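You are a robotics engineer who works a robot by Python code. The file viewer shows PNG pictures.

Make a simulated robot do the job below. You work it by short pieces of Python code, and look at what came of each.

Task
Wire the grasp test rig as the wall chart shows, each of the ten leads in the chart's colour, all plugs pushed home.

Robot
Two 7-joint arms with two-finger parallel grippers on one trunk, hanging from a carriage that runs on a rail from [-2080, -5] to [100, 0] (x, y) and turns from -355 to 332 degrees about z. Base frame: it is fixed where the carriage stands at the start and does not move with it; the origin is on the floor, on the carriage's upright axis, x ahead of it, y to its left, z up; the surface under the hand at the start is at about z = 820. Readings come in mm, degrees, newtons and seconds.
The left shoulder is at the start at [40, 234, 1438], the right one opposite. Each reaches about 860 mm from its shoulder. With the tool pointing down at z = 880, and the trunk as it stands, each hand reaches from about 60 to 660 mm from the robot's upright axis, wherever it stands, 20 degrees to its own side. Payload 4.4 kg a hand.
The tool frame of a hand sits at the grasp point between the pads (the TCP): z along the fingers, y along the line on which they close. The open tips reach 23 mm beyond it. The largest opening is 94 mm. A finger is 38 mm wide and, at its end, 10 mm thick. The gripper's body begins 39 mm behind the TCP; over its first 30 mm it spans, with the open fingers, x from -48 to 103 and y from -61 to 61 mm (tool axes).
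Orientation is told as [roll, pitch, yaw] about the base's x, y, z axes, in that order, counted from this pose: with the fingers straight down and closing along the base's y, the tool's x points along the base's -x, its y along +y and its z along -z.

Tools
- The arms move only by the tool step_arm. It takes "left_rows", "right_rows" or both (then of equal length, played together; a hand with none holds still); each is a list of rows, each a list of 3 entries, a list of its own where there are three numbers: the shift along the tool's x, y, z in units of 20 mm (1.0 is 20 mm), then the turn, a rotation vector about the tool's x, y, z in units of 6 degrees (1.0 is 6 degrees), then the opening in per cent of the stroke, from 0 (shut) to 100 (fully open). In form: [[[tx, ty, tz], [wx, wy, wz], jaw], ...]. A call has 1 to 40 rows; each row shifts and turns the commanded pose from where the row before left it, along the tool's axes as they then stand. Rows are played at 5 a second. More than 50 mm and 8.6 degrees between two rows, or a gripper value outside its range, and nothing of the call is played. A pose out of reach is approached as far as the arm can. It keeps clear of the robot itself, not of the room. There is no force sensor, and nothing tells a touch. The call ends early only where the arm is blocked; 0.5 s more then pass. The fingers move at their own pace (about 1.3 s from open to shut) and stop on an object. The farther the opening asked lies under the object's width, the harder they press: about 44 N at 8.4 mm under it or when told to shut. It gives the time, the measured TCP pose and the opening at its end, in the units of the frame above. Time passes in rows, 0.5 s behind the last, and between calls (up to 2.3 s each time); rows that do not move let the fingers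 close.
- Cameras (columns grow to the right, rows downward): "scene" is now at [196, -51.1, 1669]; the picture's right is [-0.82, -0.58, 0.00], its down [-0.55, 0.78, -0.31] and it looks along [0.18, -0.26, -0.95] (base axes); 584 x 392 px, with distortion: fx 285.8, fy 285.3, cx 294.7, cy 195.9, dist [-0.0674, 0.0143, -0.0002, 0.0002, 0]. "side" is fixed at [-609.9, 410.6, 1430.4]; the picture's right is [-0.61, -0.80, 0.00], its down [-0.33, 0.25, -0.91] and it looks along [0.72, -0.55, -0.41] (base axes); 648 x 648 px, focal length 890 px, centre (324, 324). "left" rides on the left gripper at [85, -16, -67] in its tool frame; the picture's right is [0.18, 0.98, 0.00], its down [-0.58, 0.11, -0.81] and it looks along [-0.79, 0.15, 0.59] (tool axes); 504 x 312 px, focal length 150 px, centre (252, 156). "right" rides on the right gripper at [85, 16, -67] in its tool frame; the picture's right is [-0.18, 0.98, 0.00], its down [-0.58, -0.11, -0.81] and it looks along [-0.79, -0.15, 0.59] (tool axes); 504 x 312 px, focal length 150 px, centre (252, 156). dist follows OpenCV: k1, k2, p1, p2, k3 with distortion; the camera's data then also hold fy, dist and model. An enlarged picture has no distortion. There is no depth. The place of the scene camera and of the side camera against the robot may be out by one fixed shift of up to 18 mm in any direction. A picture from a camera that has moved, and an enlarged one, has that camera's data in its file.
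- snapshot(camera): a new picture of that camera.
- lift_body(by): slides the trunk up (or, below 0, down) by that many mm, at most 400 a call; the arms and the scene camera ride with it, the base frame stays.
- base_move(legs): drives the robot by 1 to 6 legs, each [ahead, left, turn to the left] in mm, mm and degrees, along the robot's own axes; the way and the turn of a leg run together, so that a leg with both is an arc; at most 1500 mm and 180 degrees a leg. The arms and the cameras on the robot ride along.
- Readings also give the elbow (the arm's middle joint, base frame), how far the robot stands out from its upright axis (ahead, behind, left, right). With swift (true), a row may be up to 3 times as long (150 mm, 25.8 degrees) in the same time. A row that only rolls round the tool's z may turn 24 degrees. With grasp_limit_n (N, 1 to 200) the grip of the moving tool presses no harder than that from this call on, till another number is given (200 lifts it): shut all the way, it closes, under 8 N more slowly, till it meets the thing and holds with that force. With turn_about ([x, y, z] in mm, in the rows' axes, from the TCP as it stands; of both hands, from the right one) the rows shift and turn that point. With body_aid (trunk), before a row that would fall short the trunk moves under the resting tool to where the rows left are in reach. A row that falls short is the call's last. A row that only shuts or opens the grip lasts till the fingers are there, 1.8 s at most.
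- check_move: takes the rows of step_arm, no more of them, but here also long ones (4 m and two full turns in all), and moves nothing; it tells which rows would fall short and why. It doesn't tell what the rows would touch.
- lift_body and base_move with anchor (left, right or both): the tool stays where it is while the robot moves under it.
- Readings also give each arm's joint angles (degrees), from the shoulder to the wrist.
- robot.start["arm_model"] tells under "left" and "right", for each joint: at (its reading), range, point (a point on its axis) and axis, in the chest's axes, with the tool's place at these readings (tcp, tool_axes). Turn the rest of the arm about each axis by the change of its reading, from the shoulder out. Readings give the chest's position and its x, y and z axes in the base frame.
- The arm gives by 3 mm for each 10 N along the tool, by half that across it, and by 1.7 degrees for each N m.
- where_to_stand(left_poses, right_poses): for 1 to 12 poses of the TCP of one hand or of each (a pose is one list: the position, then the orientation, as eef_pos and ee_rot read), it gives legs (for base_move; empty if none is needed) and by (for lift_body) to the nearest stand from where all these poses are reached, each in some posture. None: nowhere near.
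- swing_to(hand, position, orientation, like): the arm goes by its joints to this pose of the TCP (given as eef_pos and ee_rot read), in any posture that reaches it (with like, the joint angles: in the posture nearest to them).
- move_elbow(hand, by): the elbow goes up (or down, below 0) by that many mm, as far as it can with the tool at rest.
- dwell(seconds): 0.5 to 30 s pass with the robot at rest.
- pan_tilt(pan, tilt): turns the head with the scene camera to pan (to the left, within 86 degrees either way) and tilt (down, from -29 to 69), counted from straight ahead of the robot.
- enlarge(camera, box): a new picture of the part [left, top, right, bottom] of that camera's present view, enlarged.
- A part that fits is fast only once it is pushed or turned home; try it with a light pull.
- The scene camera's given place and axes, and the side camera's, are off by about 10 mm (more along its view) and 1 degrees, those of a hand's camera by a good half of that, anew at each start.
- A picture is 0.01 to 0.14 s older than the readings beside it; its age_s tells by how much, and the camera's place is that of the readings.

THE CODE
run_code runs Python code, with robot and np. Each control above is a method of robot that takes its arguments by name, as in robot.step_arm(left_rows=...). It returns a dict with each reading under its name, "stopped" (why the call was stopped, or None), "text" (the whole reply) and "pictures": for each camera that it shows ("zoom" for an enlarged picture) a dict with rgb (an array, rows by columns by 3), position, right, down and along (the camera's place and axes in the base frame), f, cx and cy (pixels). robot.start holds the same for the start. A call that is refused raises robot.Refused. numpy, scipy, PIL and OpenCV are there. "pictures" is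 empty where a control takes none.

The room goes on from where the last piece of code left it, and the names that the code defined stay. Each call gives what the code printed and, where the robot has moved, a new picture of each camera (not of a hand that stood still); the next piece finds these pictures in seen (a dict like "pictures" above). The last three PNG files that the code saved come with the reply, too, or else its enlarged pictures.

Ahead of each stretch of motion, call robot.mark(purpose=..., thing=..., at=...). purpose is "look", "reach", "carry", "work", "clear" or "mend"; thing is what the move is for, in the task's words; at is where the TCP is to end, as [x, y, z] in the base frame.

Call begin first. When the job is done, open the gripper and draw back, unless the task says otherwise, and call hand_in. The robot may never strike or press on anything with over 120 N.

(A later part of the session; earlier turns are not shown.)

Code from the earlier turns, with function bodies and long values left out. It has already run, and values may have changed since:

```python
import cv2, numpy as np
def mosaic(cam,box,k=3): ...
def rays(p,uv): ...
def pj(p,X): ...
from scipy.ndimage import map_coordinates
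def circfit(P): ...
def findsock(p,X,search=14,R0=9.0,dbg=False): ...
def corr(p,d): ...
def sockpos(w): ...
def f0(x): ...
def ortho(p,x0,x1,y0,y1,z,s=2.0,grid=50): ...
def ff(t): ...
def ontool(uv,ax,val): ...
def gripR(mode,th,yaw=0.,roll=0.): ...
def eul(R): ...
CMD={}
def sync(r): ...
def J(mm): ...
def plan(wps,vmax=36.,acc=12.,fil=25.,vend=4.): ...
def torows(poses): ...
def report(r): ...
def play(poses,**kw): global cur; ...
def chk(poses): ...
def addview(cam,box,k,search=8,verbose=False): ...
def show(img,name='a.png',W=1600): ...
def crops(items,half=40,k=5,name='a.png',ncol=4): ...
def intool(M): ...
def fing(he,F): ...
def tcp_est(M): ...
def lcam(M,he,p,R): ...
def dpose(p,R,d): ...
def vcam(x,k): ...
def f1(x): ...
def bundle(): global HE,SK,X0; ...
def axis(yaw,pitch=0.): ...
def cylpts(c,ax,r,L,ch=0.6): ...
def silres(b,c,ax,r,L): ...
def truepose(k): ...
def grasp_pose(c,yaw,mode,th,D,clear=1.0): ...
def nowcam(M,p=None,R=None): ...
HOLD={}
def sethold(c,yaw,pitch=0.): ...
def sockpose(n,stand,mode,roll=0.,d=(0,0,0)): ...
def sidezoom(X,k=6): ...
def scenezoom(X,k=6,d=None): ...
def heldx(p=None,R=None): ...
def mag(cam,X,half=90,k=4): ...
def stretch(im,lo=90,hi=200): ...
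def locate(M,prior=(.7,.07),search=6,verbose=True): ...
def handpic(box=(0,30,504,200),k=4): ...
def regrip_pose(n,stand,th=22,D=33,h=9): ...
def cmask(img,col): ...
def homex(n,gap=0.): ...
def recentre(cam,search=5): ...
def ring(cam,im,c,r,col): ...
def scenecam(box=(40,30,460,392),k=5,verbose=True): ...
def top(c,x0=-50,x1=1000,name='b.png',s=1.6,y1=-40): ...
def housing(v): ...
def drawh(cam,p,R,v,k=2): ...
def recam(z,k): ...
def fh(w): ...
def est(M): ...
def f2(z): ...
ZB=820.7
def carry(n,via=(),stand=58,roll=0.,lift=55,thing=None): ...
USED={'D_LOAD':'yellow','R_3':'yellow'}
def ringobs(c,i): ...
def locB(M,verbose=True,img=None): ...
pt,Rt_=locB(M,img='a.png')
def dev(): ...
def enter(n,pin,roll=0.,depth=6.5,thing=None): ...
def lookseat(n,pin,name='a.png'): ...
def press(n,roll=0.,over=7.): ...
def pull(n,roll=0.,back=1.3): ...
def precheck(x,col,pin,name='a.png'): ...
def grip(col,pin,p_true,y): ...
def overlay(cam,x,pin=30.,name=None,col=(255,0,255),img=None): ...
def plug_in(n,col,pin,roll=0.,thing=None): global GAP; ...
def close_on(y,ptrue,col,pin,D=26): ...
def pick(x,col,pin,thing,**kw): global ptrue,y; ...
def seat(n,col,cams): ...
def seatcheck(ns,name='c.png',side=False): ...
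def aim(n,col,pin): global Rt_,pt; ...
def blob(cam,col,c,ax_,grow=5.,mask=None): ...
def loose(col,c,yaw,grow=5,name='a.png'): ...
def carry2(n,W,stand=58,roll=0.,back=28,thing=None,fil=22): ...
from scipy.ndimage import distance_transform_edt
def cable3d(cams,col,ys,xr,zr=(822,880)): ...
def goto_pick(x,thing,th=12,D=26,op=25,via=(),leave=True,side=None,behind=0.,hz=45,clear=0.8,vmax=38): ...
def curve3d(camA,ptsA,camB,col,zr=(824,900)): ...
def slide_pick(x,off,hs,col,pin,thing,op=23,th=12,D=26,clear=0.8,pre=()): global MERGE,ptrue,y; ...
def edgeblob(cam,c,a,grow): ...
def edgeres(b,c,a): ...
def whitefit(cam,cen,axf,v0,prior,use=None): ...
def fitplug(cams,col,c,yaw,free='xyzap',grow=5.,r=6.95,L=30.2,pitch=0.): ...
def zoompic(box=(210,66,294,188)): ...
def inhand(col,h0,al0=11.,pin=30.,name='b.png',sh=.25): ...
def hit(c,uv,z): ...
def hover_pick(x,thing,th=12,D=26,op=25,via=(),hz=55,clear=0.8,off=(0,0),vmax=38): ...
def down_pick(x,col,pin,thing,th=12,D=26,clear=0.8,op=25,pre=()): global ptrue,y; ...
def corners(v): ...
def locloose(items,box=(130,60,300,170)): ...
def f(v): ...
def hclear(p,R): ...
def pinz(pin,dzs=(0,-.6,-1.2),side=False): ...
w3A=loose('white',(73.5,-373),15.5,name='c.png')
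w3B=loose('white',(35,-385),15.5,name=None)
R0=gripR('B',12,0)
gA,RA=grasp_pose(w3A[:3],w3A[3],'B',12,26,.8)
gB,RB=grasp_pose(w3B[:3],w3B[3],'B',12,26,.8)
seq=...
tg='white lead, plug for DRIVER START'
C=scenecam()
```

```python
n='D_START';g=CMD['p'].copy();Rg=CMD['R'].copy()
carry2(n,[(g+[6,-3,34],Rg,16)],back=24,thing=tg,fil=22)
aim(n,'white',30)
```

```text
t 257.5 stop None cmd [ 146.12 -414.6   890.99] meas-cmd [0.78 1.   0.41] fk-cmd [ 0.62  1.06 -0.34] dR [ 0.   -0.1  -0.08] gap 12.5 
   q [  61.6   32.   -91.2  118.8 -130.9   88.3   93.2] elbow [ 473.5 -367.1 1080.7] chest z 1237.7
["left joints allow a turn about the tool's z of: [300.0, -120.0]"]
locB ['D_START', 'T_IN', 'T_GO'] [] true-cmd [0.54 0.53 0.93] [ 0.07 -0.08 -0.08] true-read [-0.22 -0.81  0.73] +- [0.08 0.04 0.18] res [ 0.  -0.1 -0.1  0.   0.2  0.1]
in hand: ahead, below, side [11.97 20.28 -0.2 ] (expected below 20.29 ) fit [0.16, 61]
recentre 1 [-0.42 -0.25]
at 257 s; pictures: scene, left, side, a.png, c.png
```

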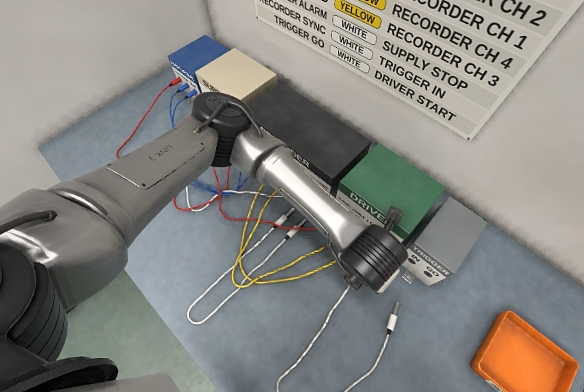

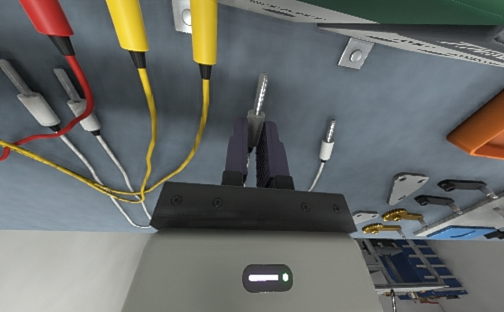

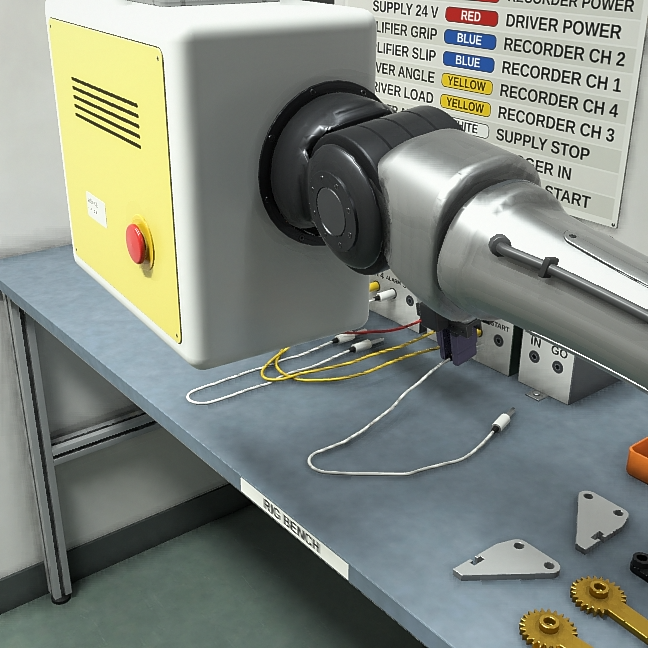

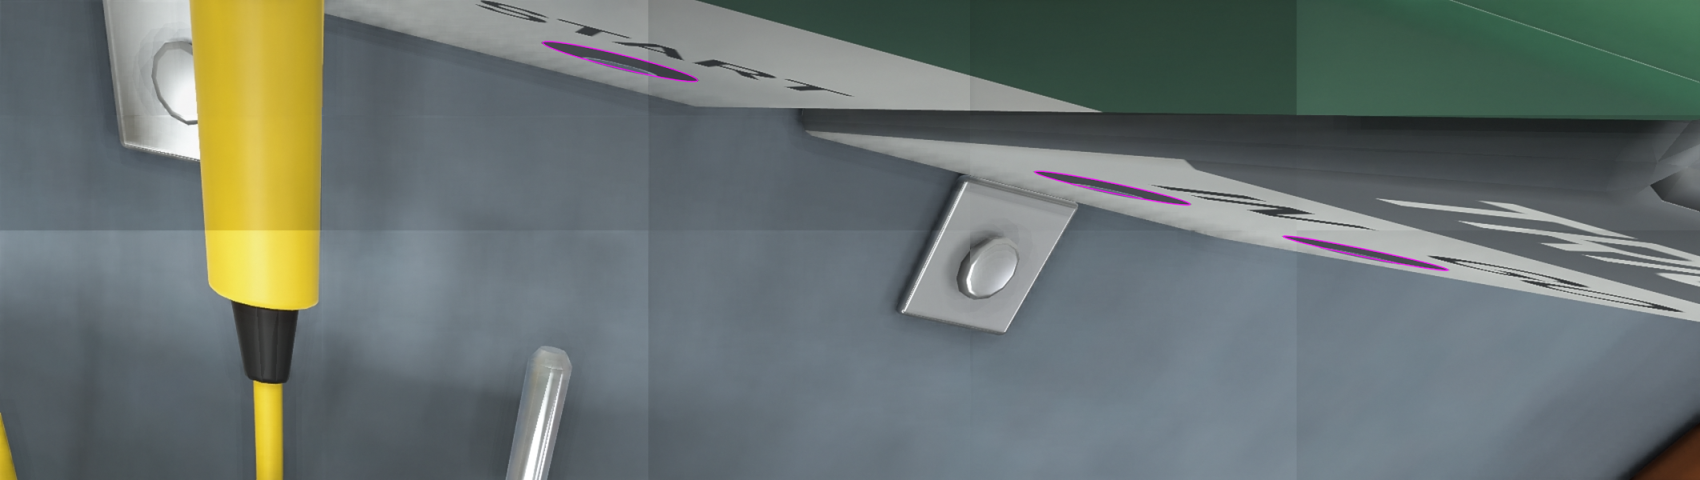

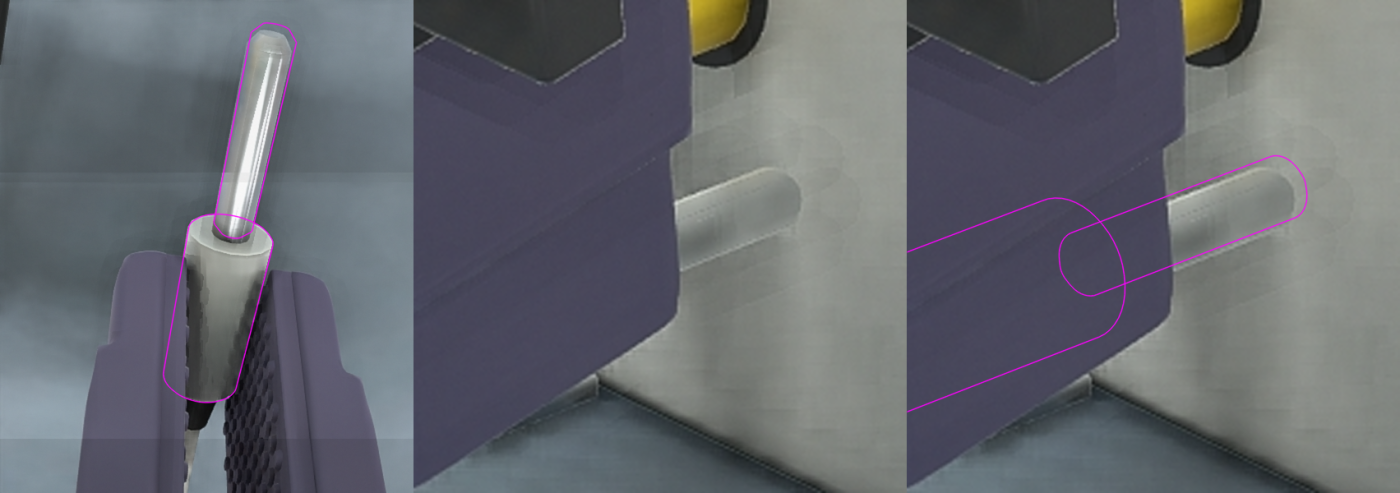

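```python
HOLD['c']=HOLD['c']+Rt_.T@np.array([0,0,-.45])
print(plug_in(n,'white',30,thing=tg))
C=scenecam();top(C)
```

```text
t 259.3 stop None cmd [ 146.2  -449.1   891.44] meas-cmd [ 0.   -0.7   0.96] fk-cmd [-0.1  -1.02 -0.7 ] dR [ 0.   -0.1   0.02] gap 12.5 
   q [  62.8   31.4  -89.7  112.8 -128.9   86.    88.3] elbow [ 470.  -376.2 1082.9] chest z 1237.6
["left joints allow a turn about the tool's z of: [290.0, -120.0]"]
give [ 0.5  -0.53  0.12]
t 261.0 stop None cmd [ 146.25 -479.6   891.44] meas-cmd [-0.45  6.    0.46] fk-cmd [ 1.34  4.61 -0.57] dR [ 0.6  -0.2  -0.06] gap 12.4 
   q [  64.3   30.8  -89.5  108.1 -126.6   83.9   84.6] elbow [ 463.9 -377.9 1090. ] chest z 1238.3
["left joints allow a turn about the tool's z of: [280.0, -120.0]"]
give [0.29 5.61 0.5 ] => gap -1.39
recentre 1 [0.07 0.31]
CHECK GAP
False
scene 3 [-0.42 -0.16  0.88  0.   -0.03  0.01]
at 261 s; pictures: scene, left, side, a.png, b.png
```

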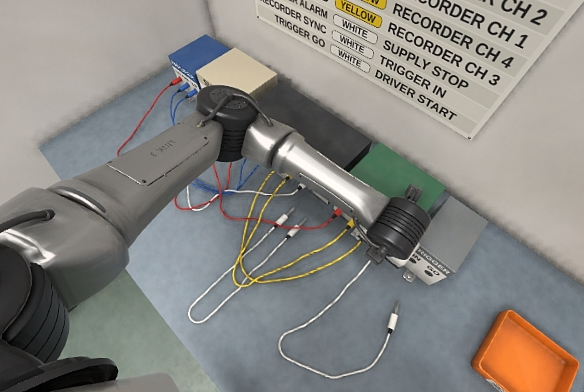

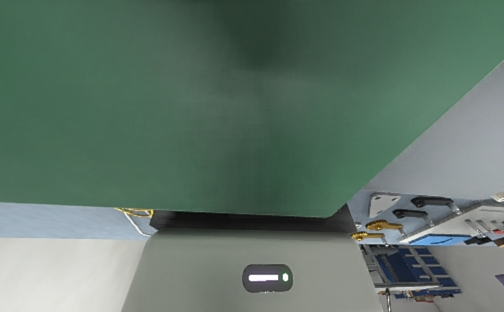

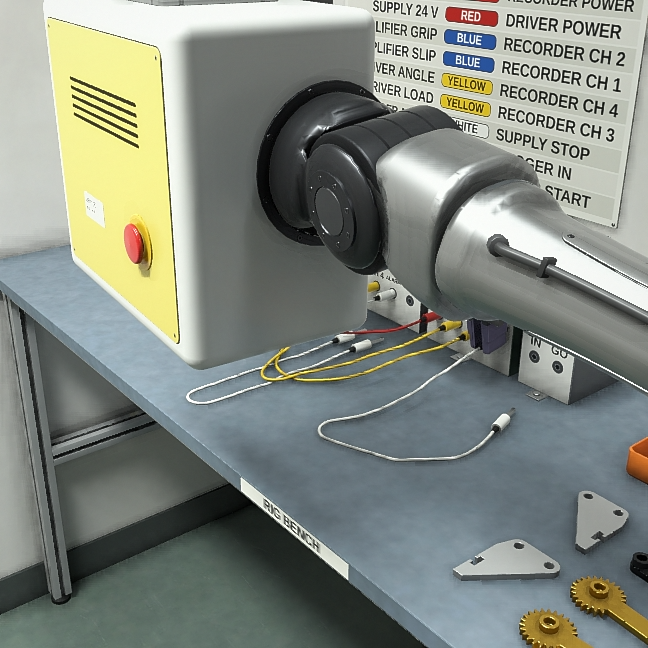

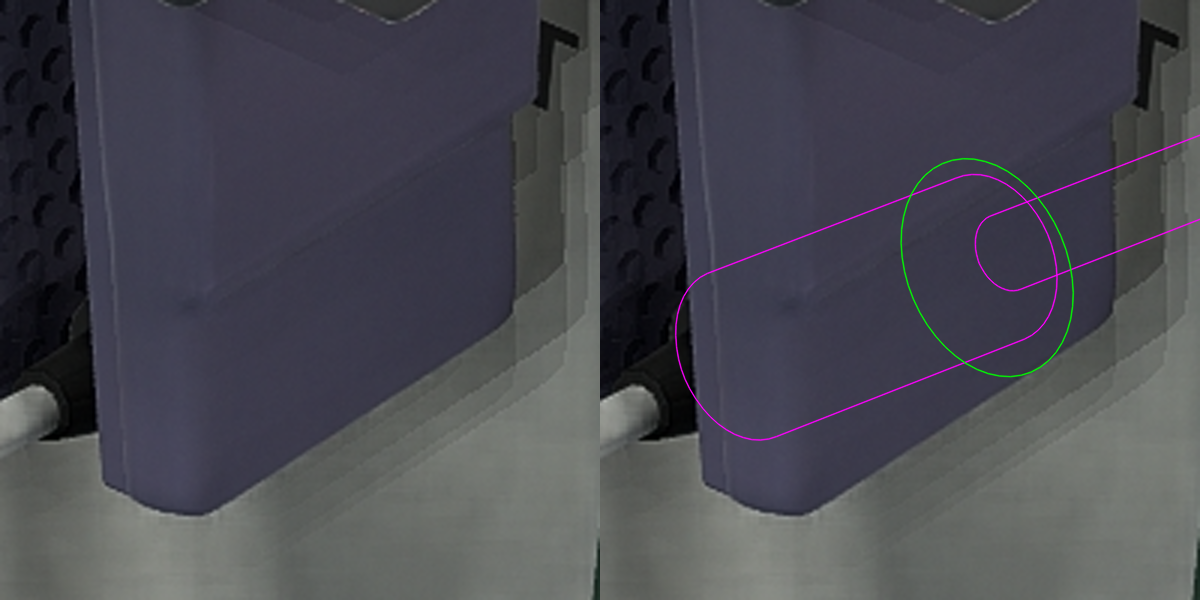

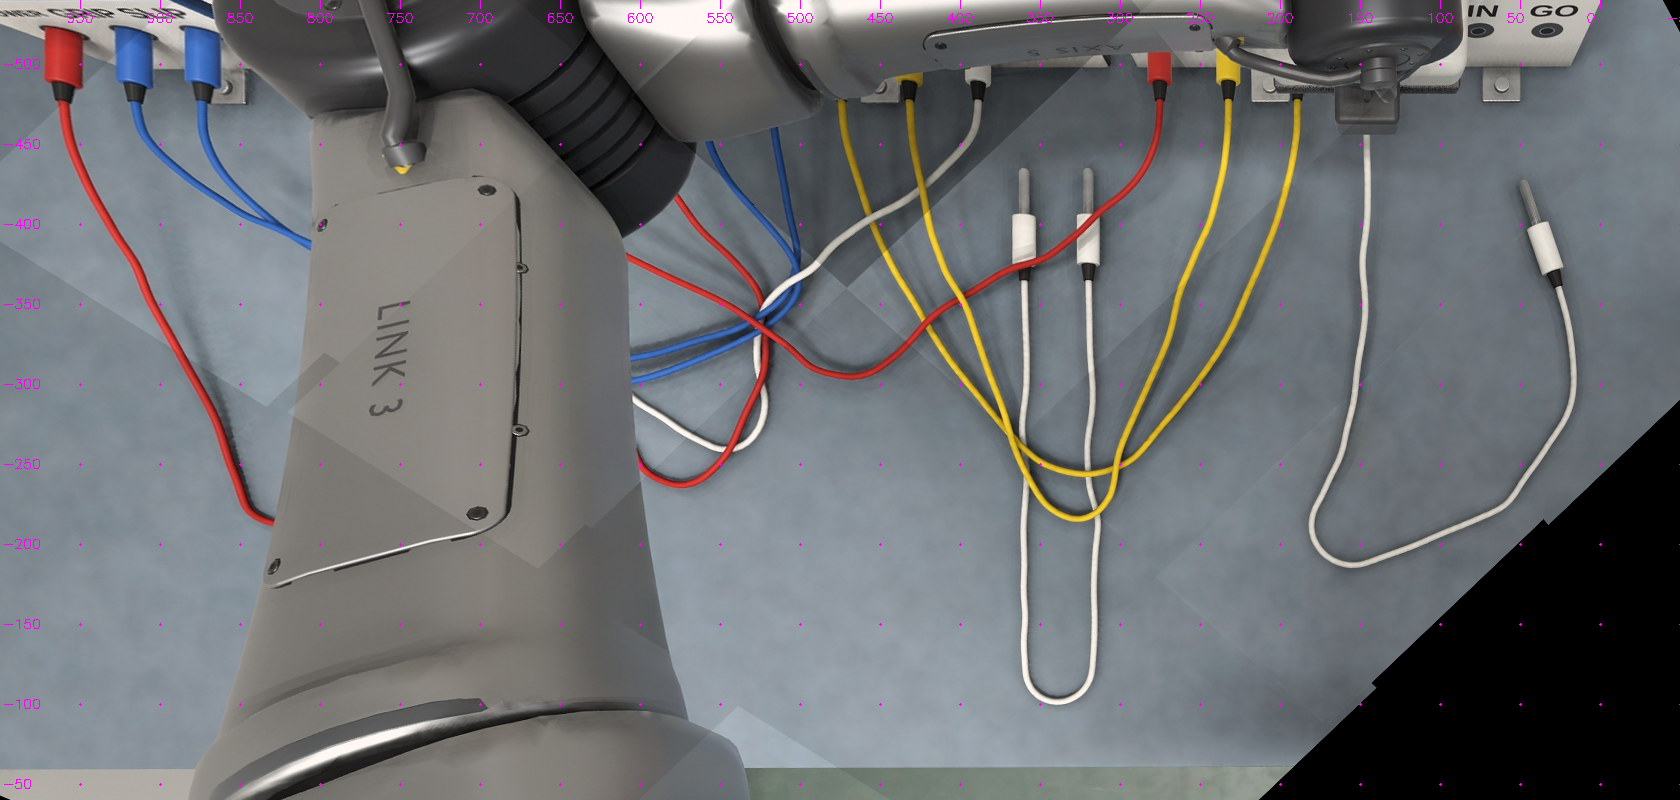

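```python
GAP=-1.0;mv=pull(n);USED[n]='white'
w3B=loose('white',(35,-385),16,name='c.png')
if mv[1]<1.5:
    tg='white lead, plug for TRIGGER GO'
    print(pick(w3B,'white',30,tg,clear=.6))
    seatcheck(['D_START','D_LOAD','D_ANGLE','D_PWR'],side=True)
```

```text
t 261.9 stop None cmd [ 146.24 -472.3   891.44] meas-cmd [-0.44 -1.1   0.16] fk-cmd [ 1.67 -1.75 -0.15] dR [ 0.1   0.1  -0.02] gap 12.4 
   q [  63.9   31.   -89.5  108.7 -127.3   83.8   85.2] elbow [ 465.8 -378.8 1091.7] chest z 1239.3
["left joints allow a turn about the tool's z of: [280.0, -120.0]"]
moved on pull [ 0.08  0.93 -0.57]
white [  34.76 -384.61  827.7    17.44    0.  ] [0.31, 111]
t 266.0 stop None cmd [  31.46 -374.12  847.75] meas-cmd [1.04 1.22 0.25] fk-cmd [1.31 0.98 0.76] dR [-0.37  0.19 -0.3 ] gap 24.5 
   q [  55.1   12.1  -92.6  105.8 -136.6   95.4  116.3] elbow [ 349.5 -368.5 1025.2] chest z 1239.0
["left joints allow a turn about the tool's z of: [320.0, -80.0]"]
plug seen at [  36.21 -383.91  827.7    18.61    0.  ] [0.15, 111] tool frame [ 7.18  0.44 22.51] TCP z over plug 20.53
t 266.8 stop None cmd [  31.46 -374.12  846.72] meas-cmd [-0.86  2.02  0.28] fk-cmd [ 1.04 -0.05  1.2 ] dR [-0.25  0.13  0.22] gap 12.3 
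   q [  55.7   12.   -93.2  105.5 -136.1   94.9  117.2] elbow [ 346.3 -370.5 1025.8] chest z 1239.0
["left joints allow a turn about the tool's z of: [320.0, -80.0]"]
in hand: ahead, below, side [11.35 19.58 -0.05] (expected below 19.59 ) fit [0.17, 63]
True
{'D_START': [], 'D_LOAD': [(7.67, 4.73)], 'D_ANGLE': [(-0.33, 0.39)], 'D_PWR': [(-0.2, 0.3)]}
at 267 s; pictures: scene, left, side, a.png, b.png, c.png
```

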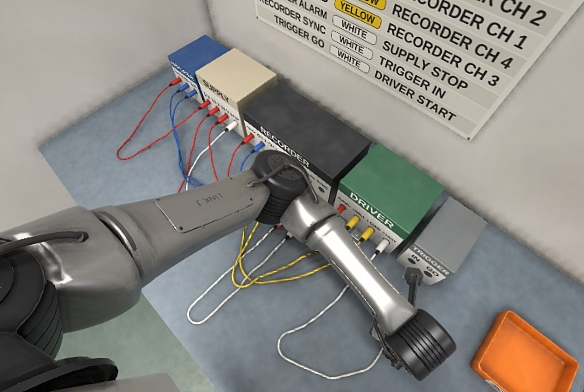

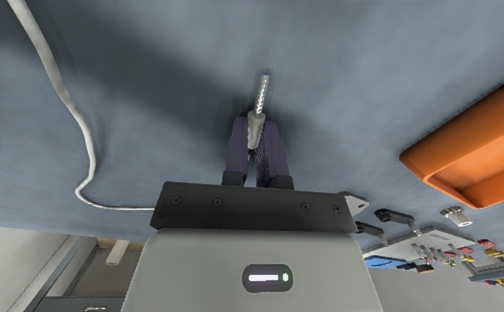

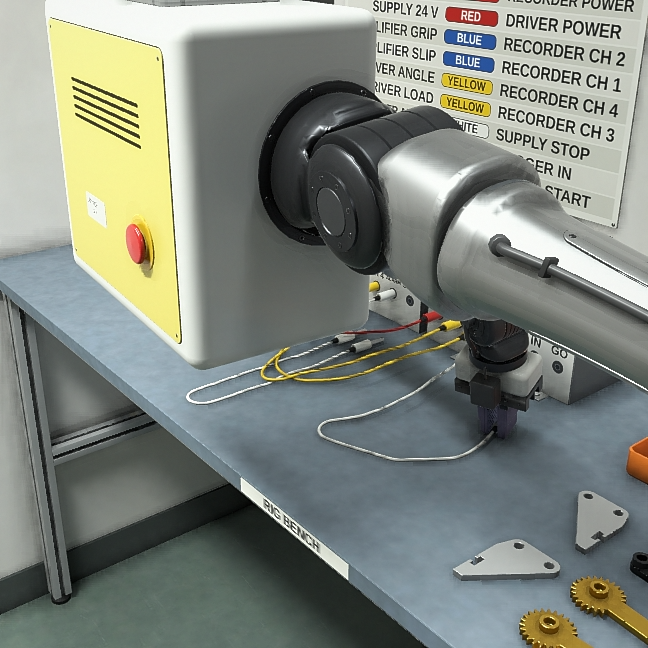

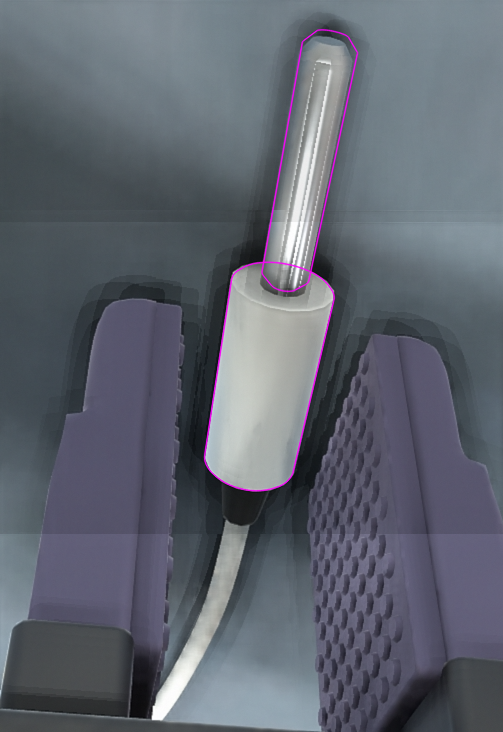

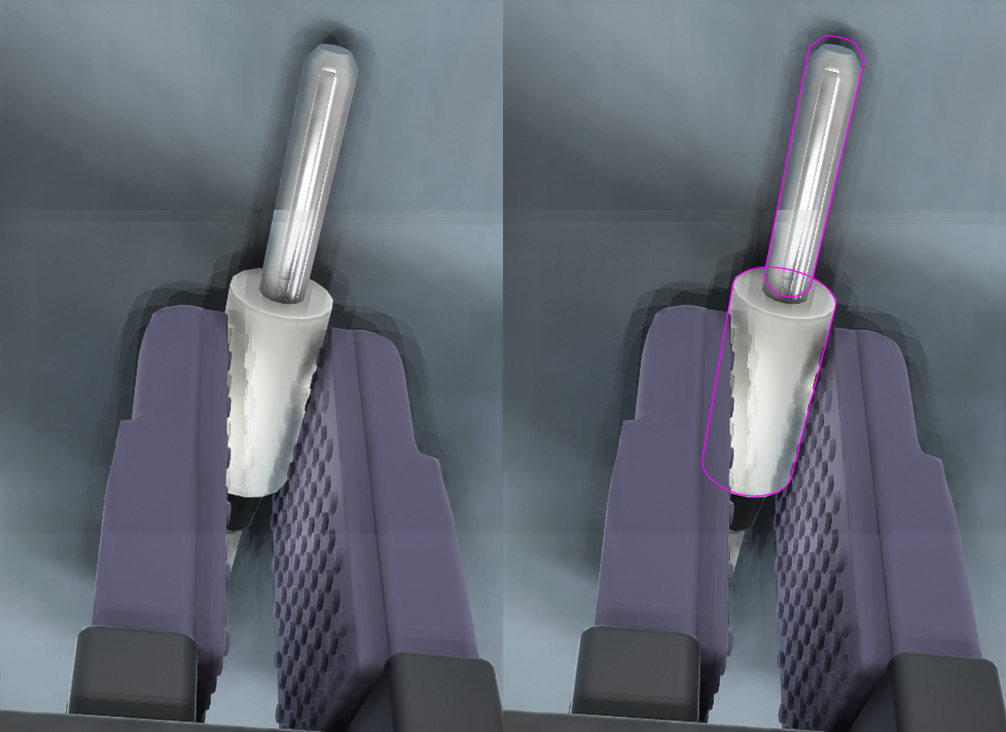

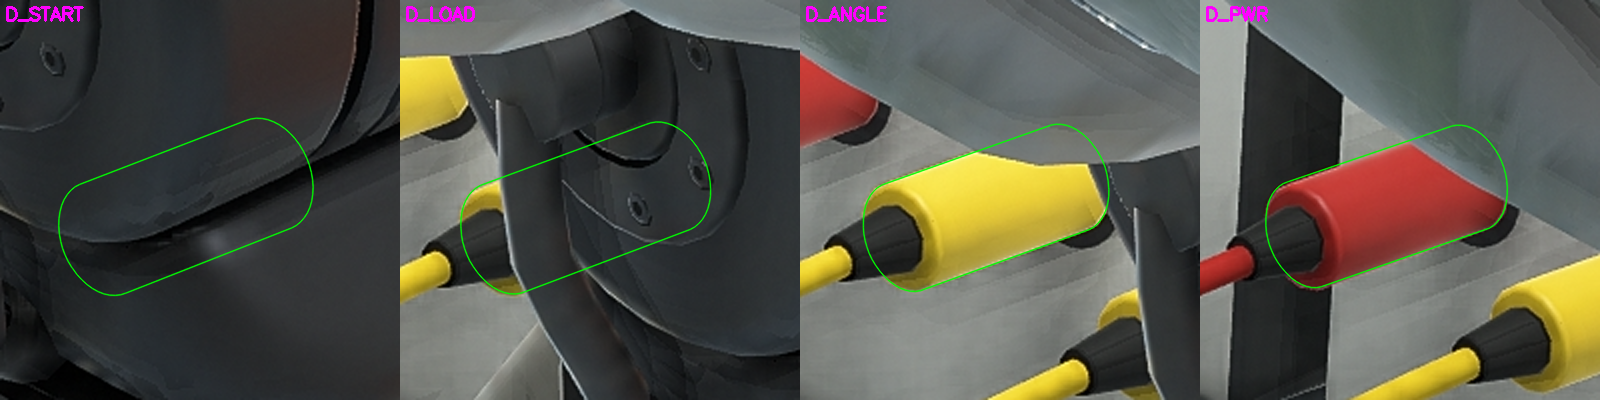

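```python
C=scenecam();seatcheck(['D_START','D_LOAD','D_ANGLE'],name='b.png')
n='T_GO';g=CMD['p'].copy();Rg=CMD['R'].copy()
carry2(n,[(g+[1,-1,30],Rg,16)],back=22,thing=tg,fil=22)
aim(n,'white',30)
```

```text
scene 12 [-0.55 -0.18  0.88 -0.01 -0.03  0.02]
{'D_START': [(-0.14, 0.64)], 'D_LOAD': [(-0.7, 0.26)], 'D_ANGLE': [(-0.92, 0.25)]}
t 269.1 stop None cmd [  41.19 -415.41  890.28] meas-cmd [-1.29  2.01 -0.38] fk-cmd [-0.34 -0.13  0.28] dR [0.1 0.  0.4] gap 12.2 
   q [  62.6   15.3  -91.6  106.5 -129.7   90.7   97.4] elbow [ 364.  -394.2 1065.8] chest z 1239.1
["left joints allow a turn about the tool's z of: [300.0, -110.0]"]
locB ['T_GO'] [] true-cmd [-1.79  0.39  0.29] [0.1  0.04 0.35] true-read [-0.81 -0.64  0.12] +- [0.13 0.05 0.51] res [ 0.1 -0. ]
in hand: ahead, below, side [11.27 19.56 -0.08] (expected below 19.58 ) fit [0.18, 61]
recentre 1 [0.02 0.29]
at 269 s; pictures: scene, left, side, b.png, a.png, c.png
```

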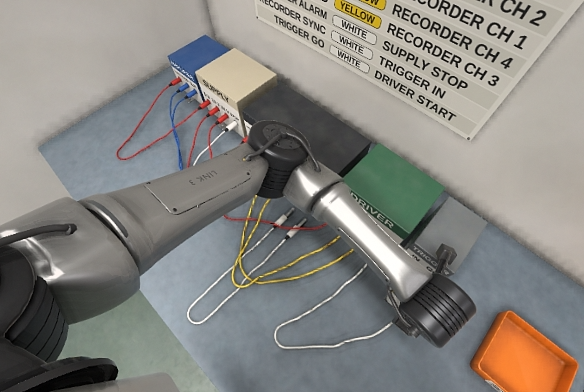

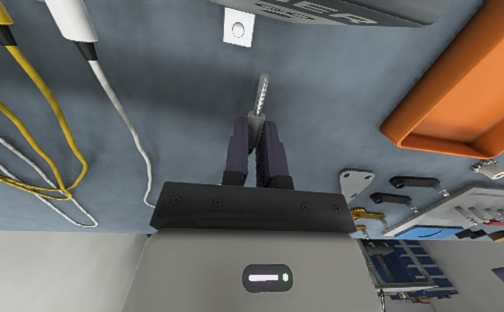

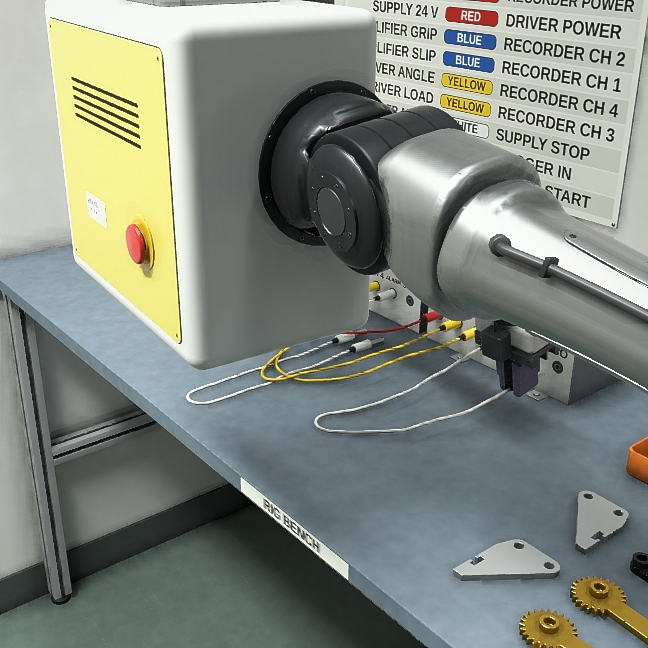

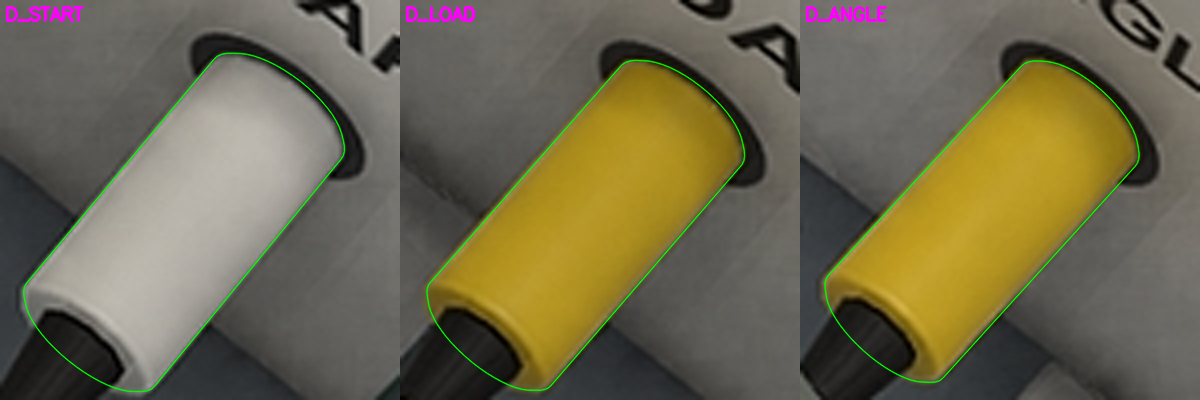

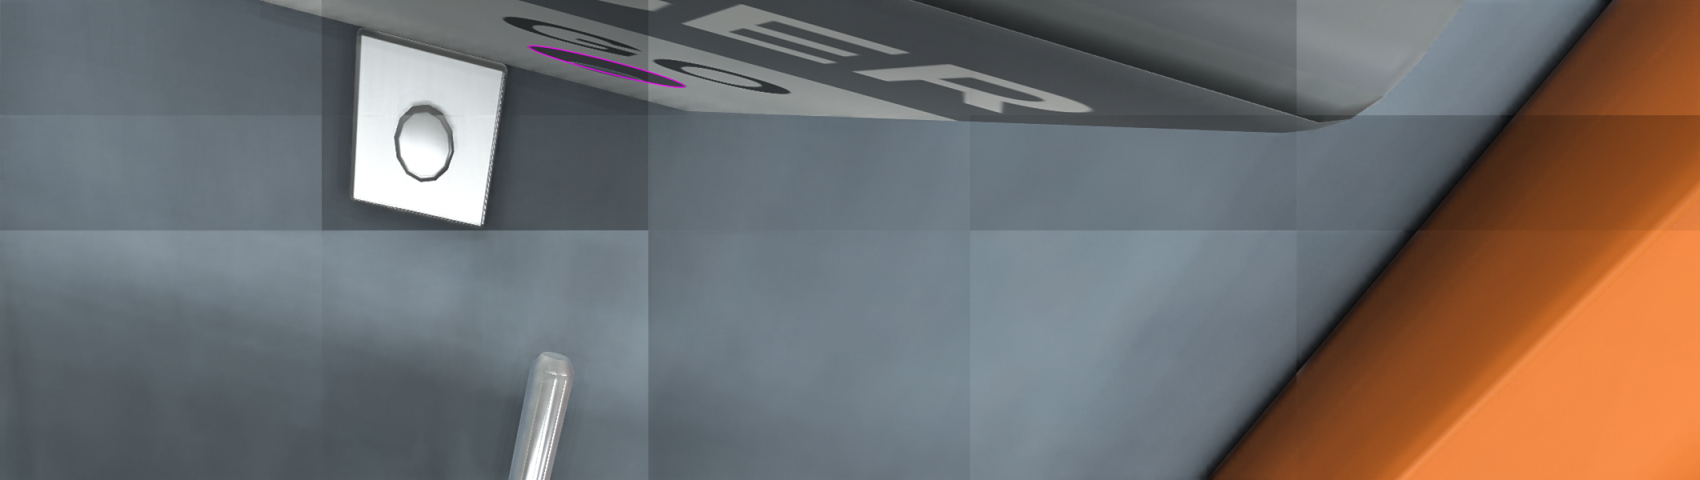

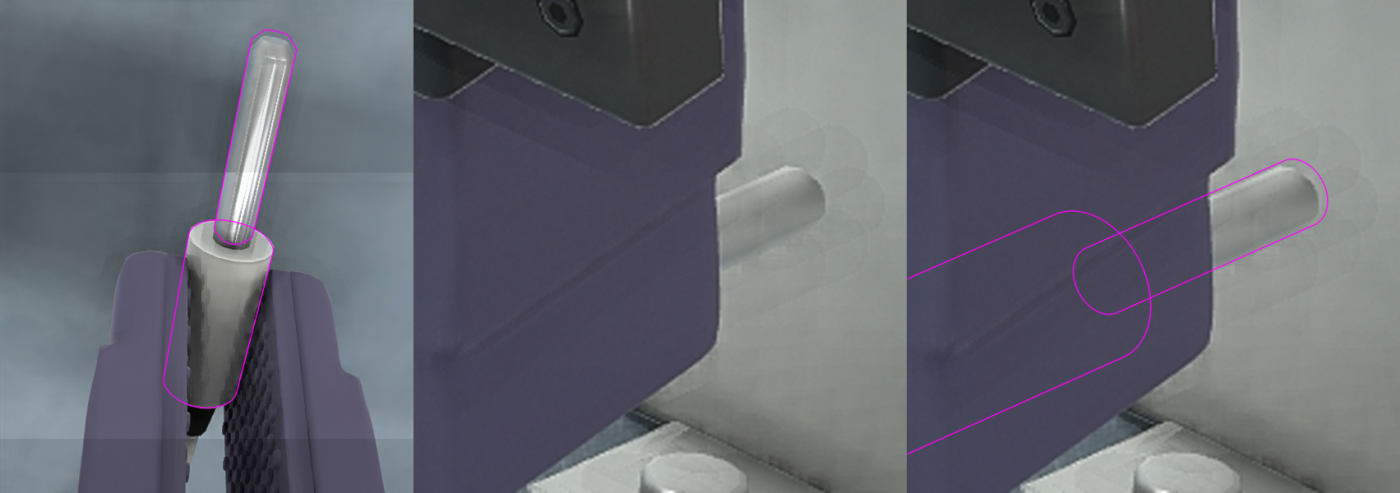

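```python
HOLD['c']=HOLD['c']+Rt_.T@np.array([0,0.3,-.2])
print(plug_in(n,'white',30,thing=tg))
C=scenecam();top(C)
```

```text
t 271.6 stop None cmd [  41.22 -450.29  890.47] meas-cmd [ 0.58 -0.91  0.03] fk-cmd [ 2.   -1.37  0.29] dR [-0.    0.1  -0.22] gap 12.3 
   q [  63.8   15.7  -90.4  101.3 -128.3   87.9   91.7] elbow [ 368.4 -397.4 1073.7] chest z 1239.1
["left joints allow a turn about the tool's z of: [280.0, -110.0]"]
give [ 1.22 -0.4   0.15]
t 273.3 stop None cmd [  41.27 -480.79  890.47] meas-cmd [ 1.43  6.19 -0.97] fk-cmd [ 1.5   6.68 -1.23] dR [ 0.5   0.1  -0.42] gap 12.3 
   q [  64.6   15.3  -89.5   96.8 -126.6   86.2   87.6] elbow [ 364.3 -400.3 1083.4] chest z 1238.2
["left joints allow a turn about the tool's z of: [280.0, -110.0]"]
give [ 1.67  6.74 -0.42] => gap -0.26
recentre 0 
t 274.0 stop None cmd [  41.26 -472.74  890.47] meas-cmd [ 1.44 -1.66 -1.17] fk-cmd [ 0.4  -1.74 -0.19] dR [ 0.2   0.2  -0.44] gap 12.3 
   q [  64.4   15.5  -89.6   97.5 -127.1   86.2   88. ] elbow [ 366.6 -397.5 1080.2] chest z 1238.9
["left joints allow a turn about the tool's z of: [280.0, -110.0]"]
moved on pull [-0.21  0.16  0.13]
True
scene 6 [-0.47 -0.08  0.15 -0.02 -0.02  0.01]
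at 274 s; pictures: scene, left, side, a.png, b.png
```

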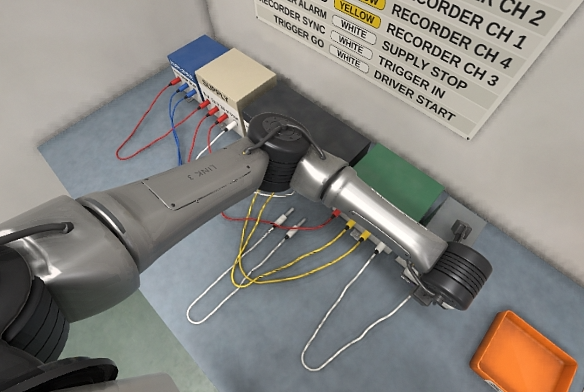

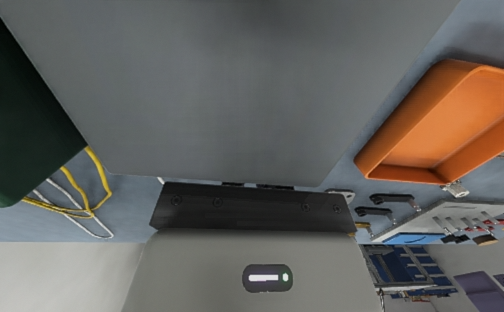

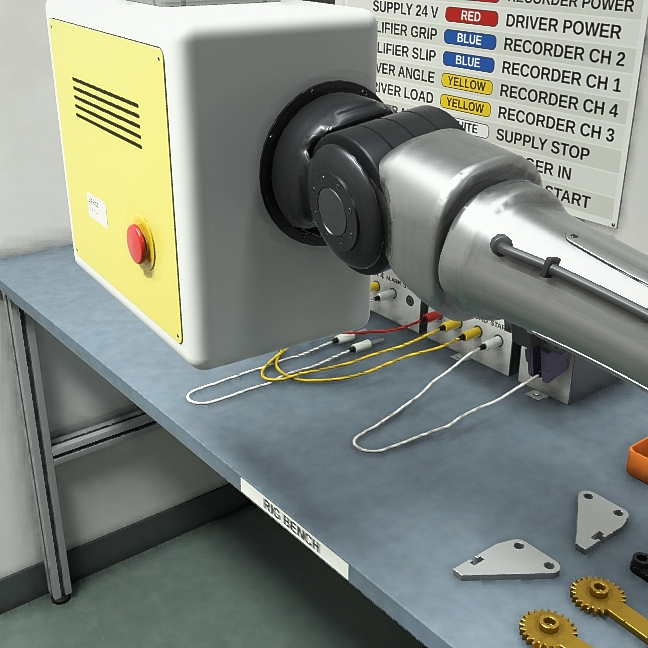

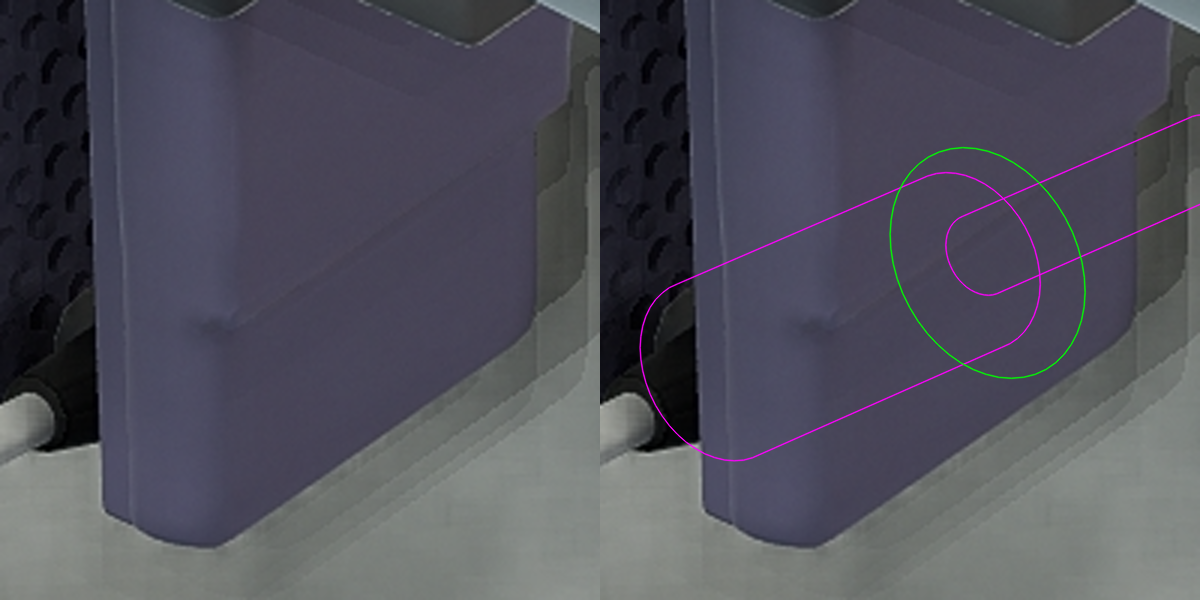

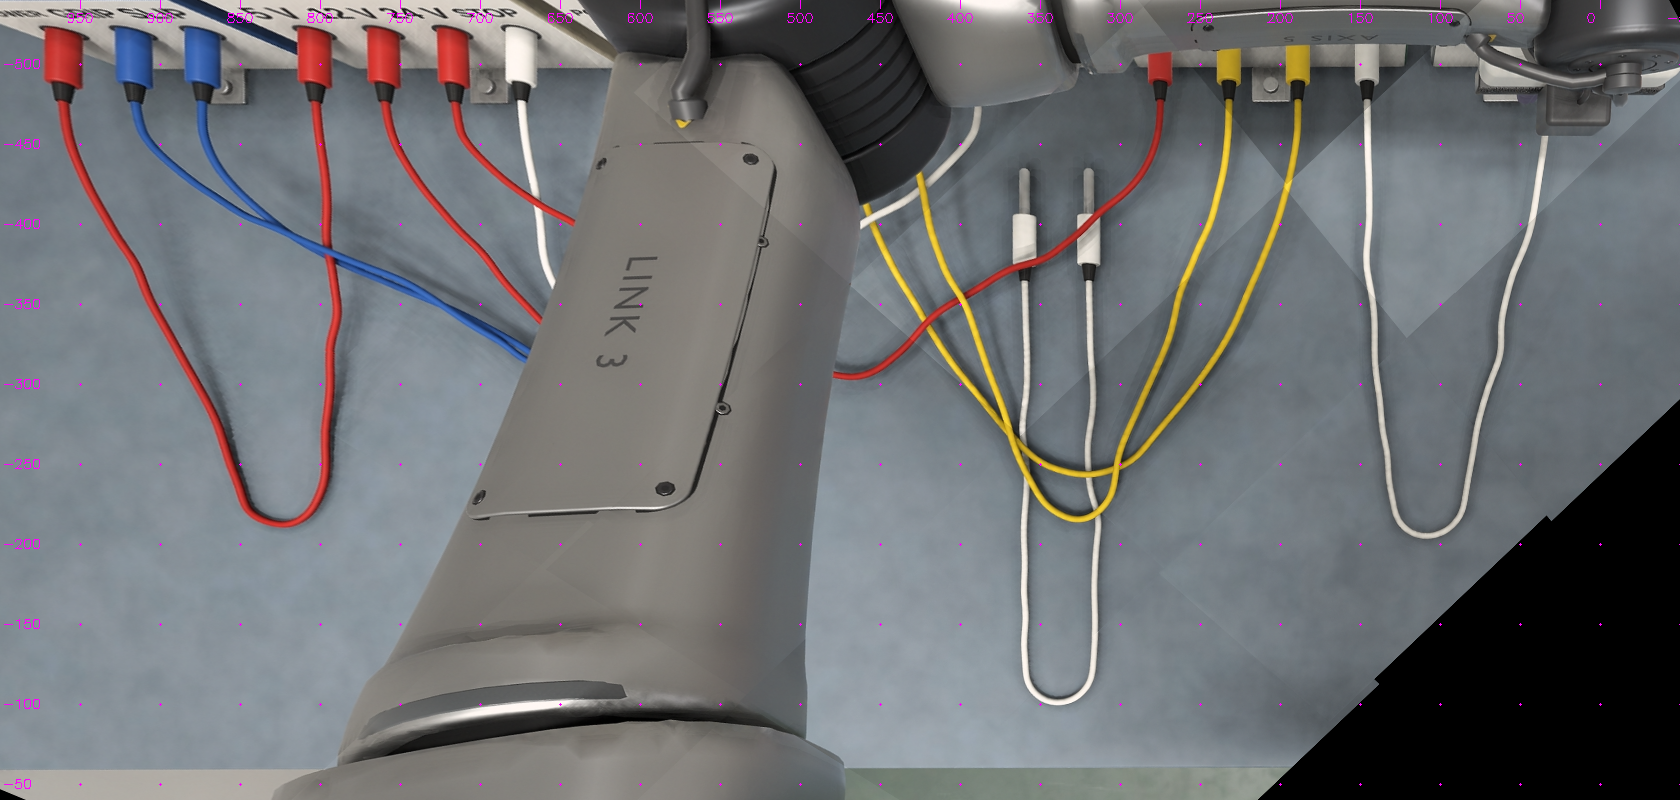

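```python
w2B=loose('white',(320,-390),0,name=None);w2A=loose('white',(360,-390),0,name=None)
S_=sidezoom(np.r_[320,-385,845]);mm=mag(S_,np.r_[320,-385,845],220,2)
z=scenezoom(np.r_[330,-380,845],d=C['d']);m=mag(z,np.r_[330,-380,845],150,3)
o1=overlay(m,w2B,30);o2=overlay(mm,w2B,30);hh=min(o1.shape[0],o2.shape[0]);show(np.hstack([o1[:hh],o2[:hh]]),'a.png',1800)
def cablex(cams,col,xs,yr,zr=(826,880)):
    Ds=[]
    for c in cams:
        k=cmask(c['rgb'],col);Ds.append(distance_transform_edt(~k)-distance_transform_edt(k))
    for x_ in xs:
        U,V=np.meshgrid(np.arange(*yr,.5),np.arange(*zr,.5));X=np.c_[np.full(U.size,x_),U.ravel(),V.ravel()];s_=0
        for c,D_ in zip(cams,Ds):
            uv=pj(c,X)-.5;s_=s_+map_coordinates(D_,[uv[:,1],uv[:,0]],order=1,cval=99)/(c['f']/((X-c['position'])@c['along']))
        i=np.argmin(s_);print('  x',x_,'y',X[i,1],'height',round(X[i,2]-ZB,1),round(s_[i],1))
cablex([C,S_],'red',range(275,400,10),(-450,-320))
cable3d([C,S_],'yellow',[-400,-380,-360,-340,-320,-300],(228,300),(826,880))
```

```text
white [ 319.4  -389.5   827.7    -0.46    0.  ] [0.03, 99]
white [ 359.41 -389.36  827.7     0.43    0.  ] [0.11, 110]
  x 275 y -426.0 height 42.8 -4.0
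  x 285 y -413.0 height 39.3 -4.2
  x 295 y -406.0 height 36.3 -4.3
  x 305 y -399.0 height 34.3 -4.2
  x 315 y -390.5 height 31.8 -3.9
  x 325 y -383.5 height 29.3 -4.1
  x 335 y -376.5 height 27.3 -4.2
  x 345 y -373.0 height 23.8 -2.6
  x 355 y -374.0 height 17.8 5.0
  x 365 y -371.0 height 11.8 12.3
  x 375 y -371.0 height 5.3 21.0
  x 385 y -331.5 height 58.8 28.9
  x 395 y -332.0 height 57.3 22.8
  y -400 x 236.5 height 37.8 -4.4
  y -380 x 253.5 height 5.3 -4.4
  y -360 x 255.5 height 27.8 -4.3
  y -340 x 262.5 height 23.3 -4.2
  y -320 x 236.0 height 16.8 -4.3
  y -300 x 251.5 height 9.8 -4.5
at 274 s; pictures: a.png
```

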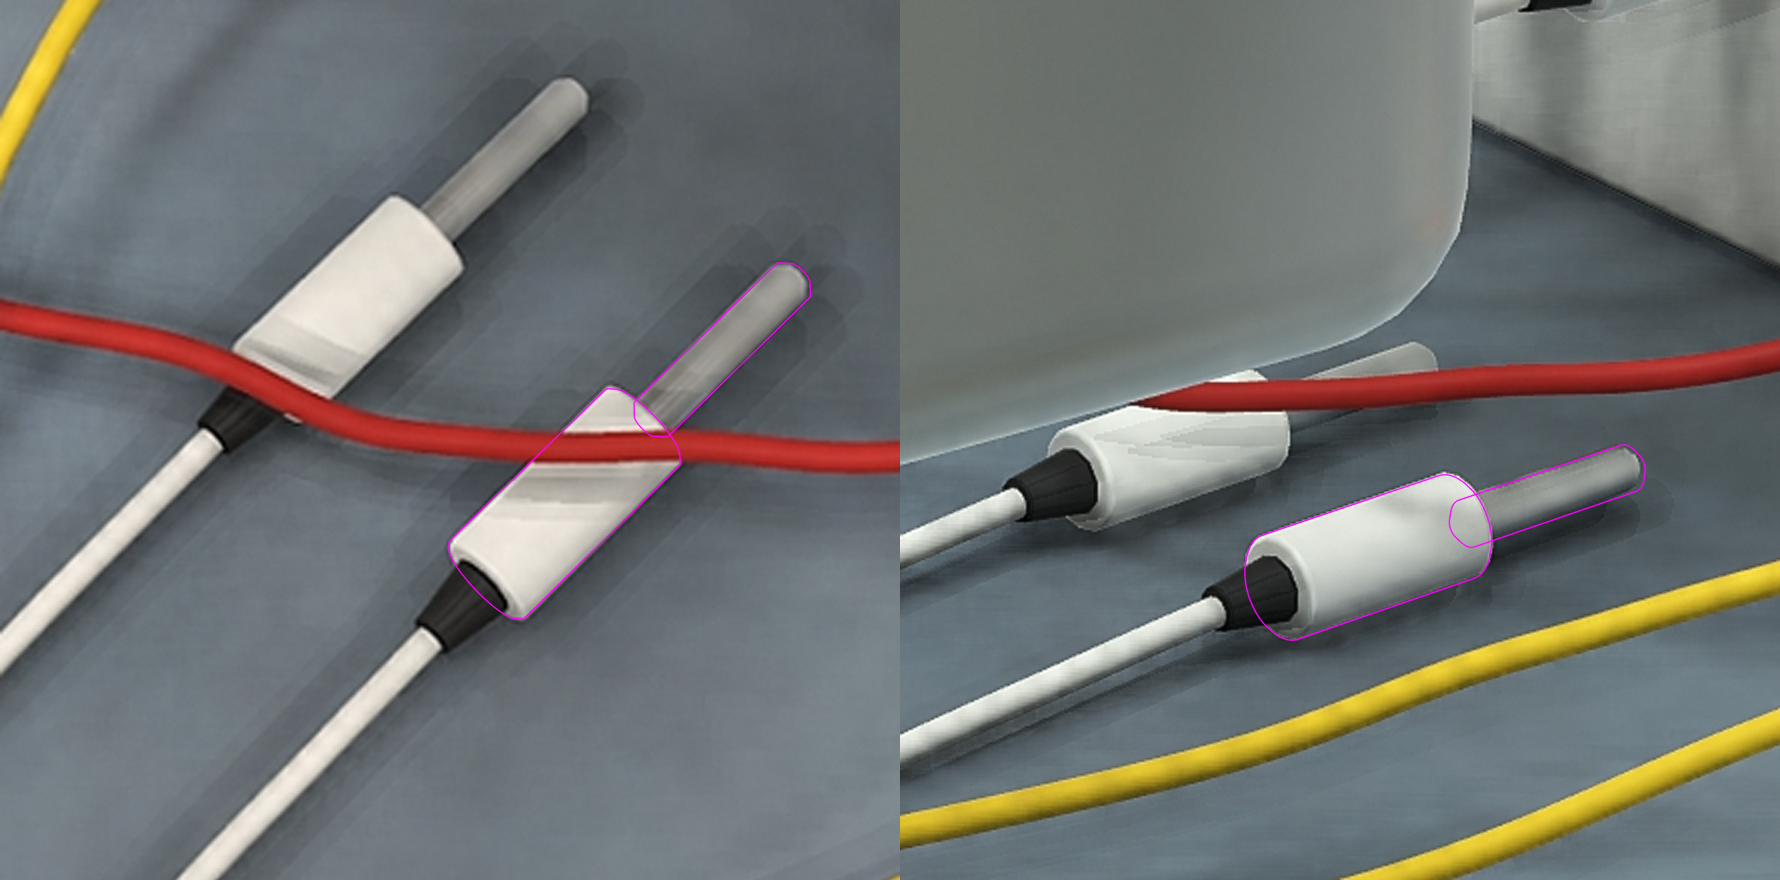

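```python
tg='white lead, plug for RECORDER SYNC'
g,Rg=grasp_pose(w2A[:3],w2A[3],'B',14,26,.8);print(g,hclear(g+[0,-18,3],Rg))
hover_pick(w2A,tg,th=14,op=24,via=[(200,-402,935)],hz=48,off=(0,-18))
M=handpic((120,0,400,200),4);c=nowcam(M,CMD['p']+dev());o=overlay(c,w2A,30)
gg=g+[0,-18,28]
for sy in (-1,1):
    P=np.array([gg+Rg@[sx,sy*w_,23] for sx,w_ in ((-19,12),(19,12),(19,22),(-19,22))]);cv2.polylines(o,[np.int32(pj(c,P))],True,(0,255,0),1,cv2.LINE_AA)
show(o,'a.png');print(dev())
C=scenecam();seatcheck(['T_GO','D_START'])
```

```text
[ 359.33 -378.36  848.41] 8.4
t 279.1 stop None cmd [ 359.33 -396.36  896.41] meas-cmd [ 1.37 -1.34 -0.21] fk-cmd [ 2.06 -3.66 -0.16] dR [ 0.   -0.19 -0.18] gap 24.1 
   q [  60.4   67.8  -93.1  130.4 -133.1   71.1   76.3] elbow [ 648.6 -237.5 1152. ] chest z 1239.3
["left joints allow a turn about the tool's z of: [270.0, -100.0]"]
[ 2.03 -1.86 -0.05]
scene 11 [-0.49 -0.17  0.9  -0.   -0.03  0.01]
{'T_GO': [(-0.35, 1.48)], 'D_START': [(-2.07, 1.2)]}
at 279 s; pictures: scene, left, side, a.png, c.png
```

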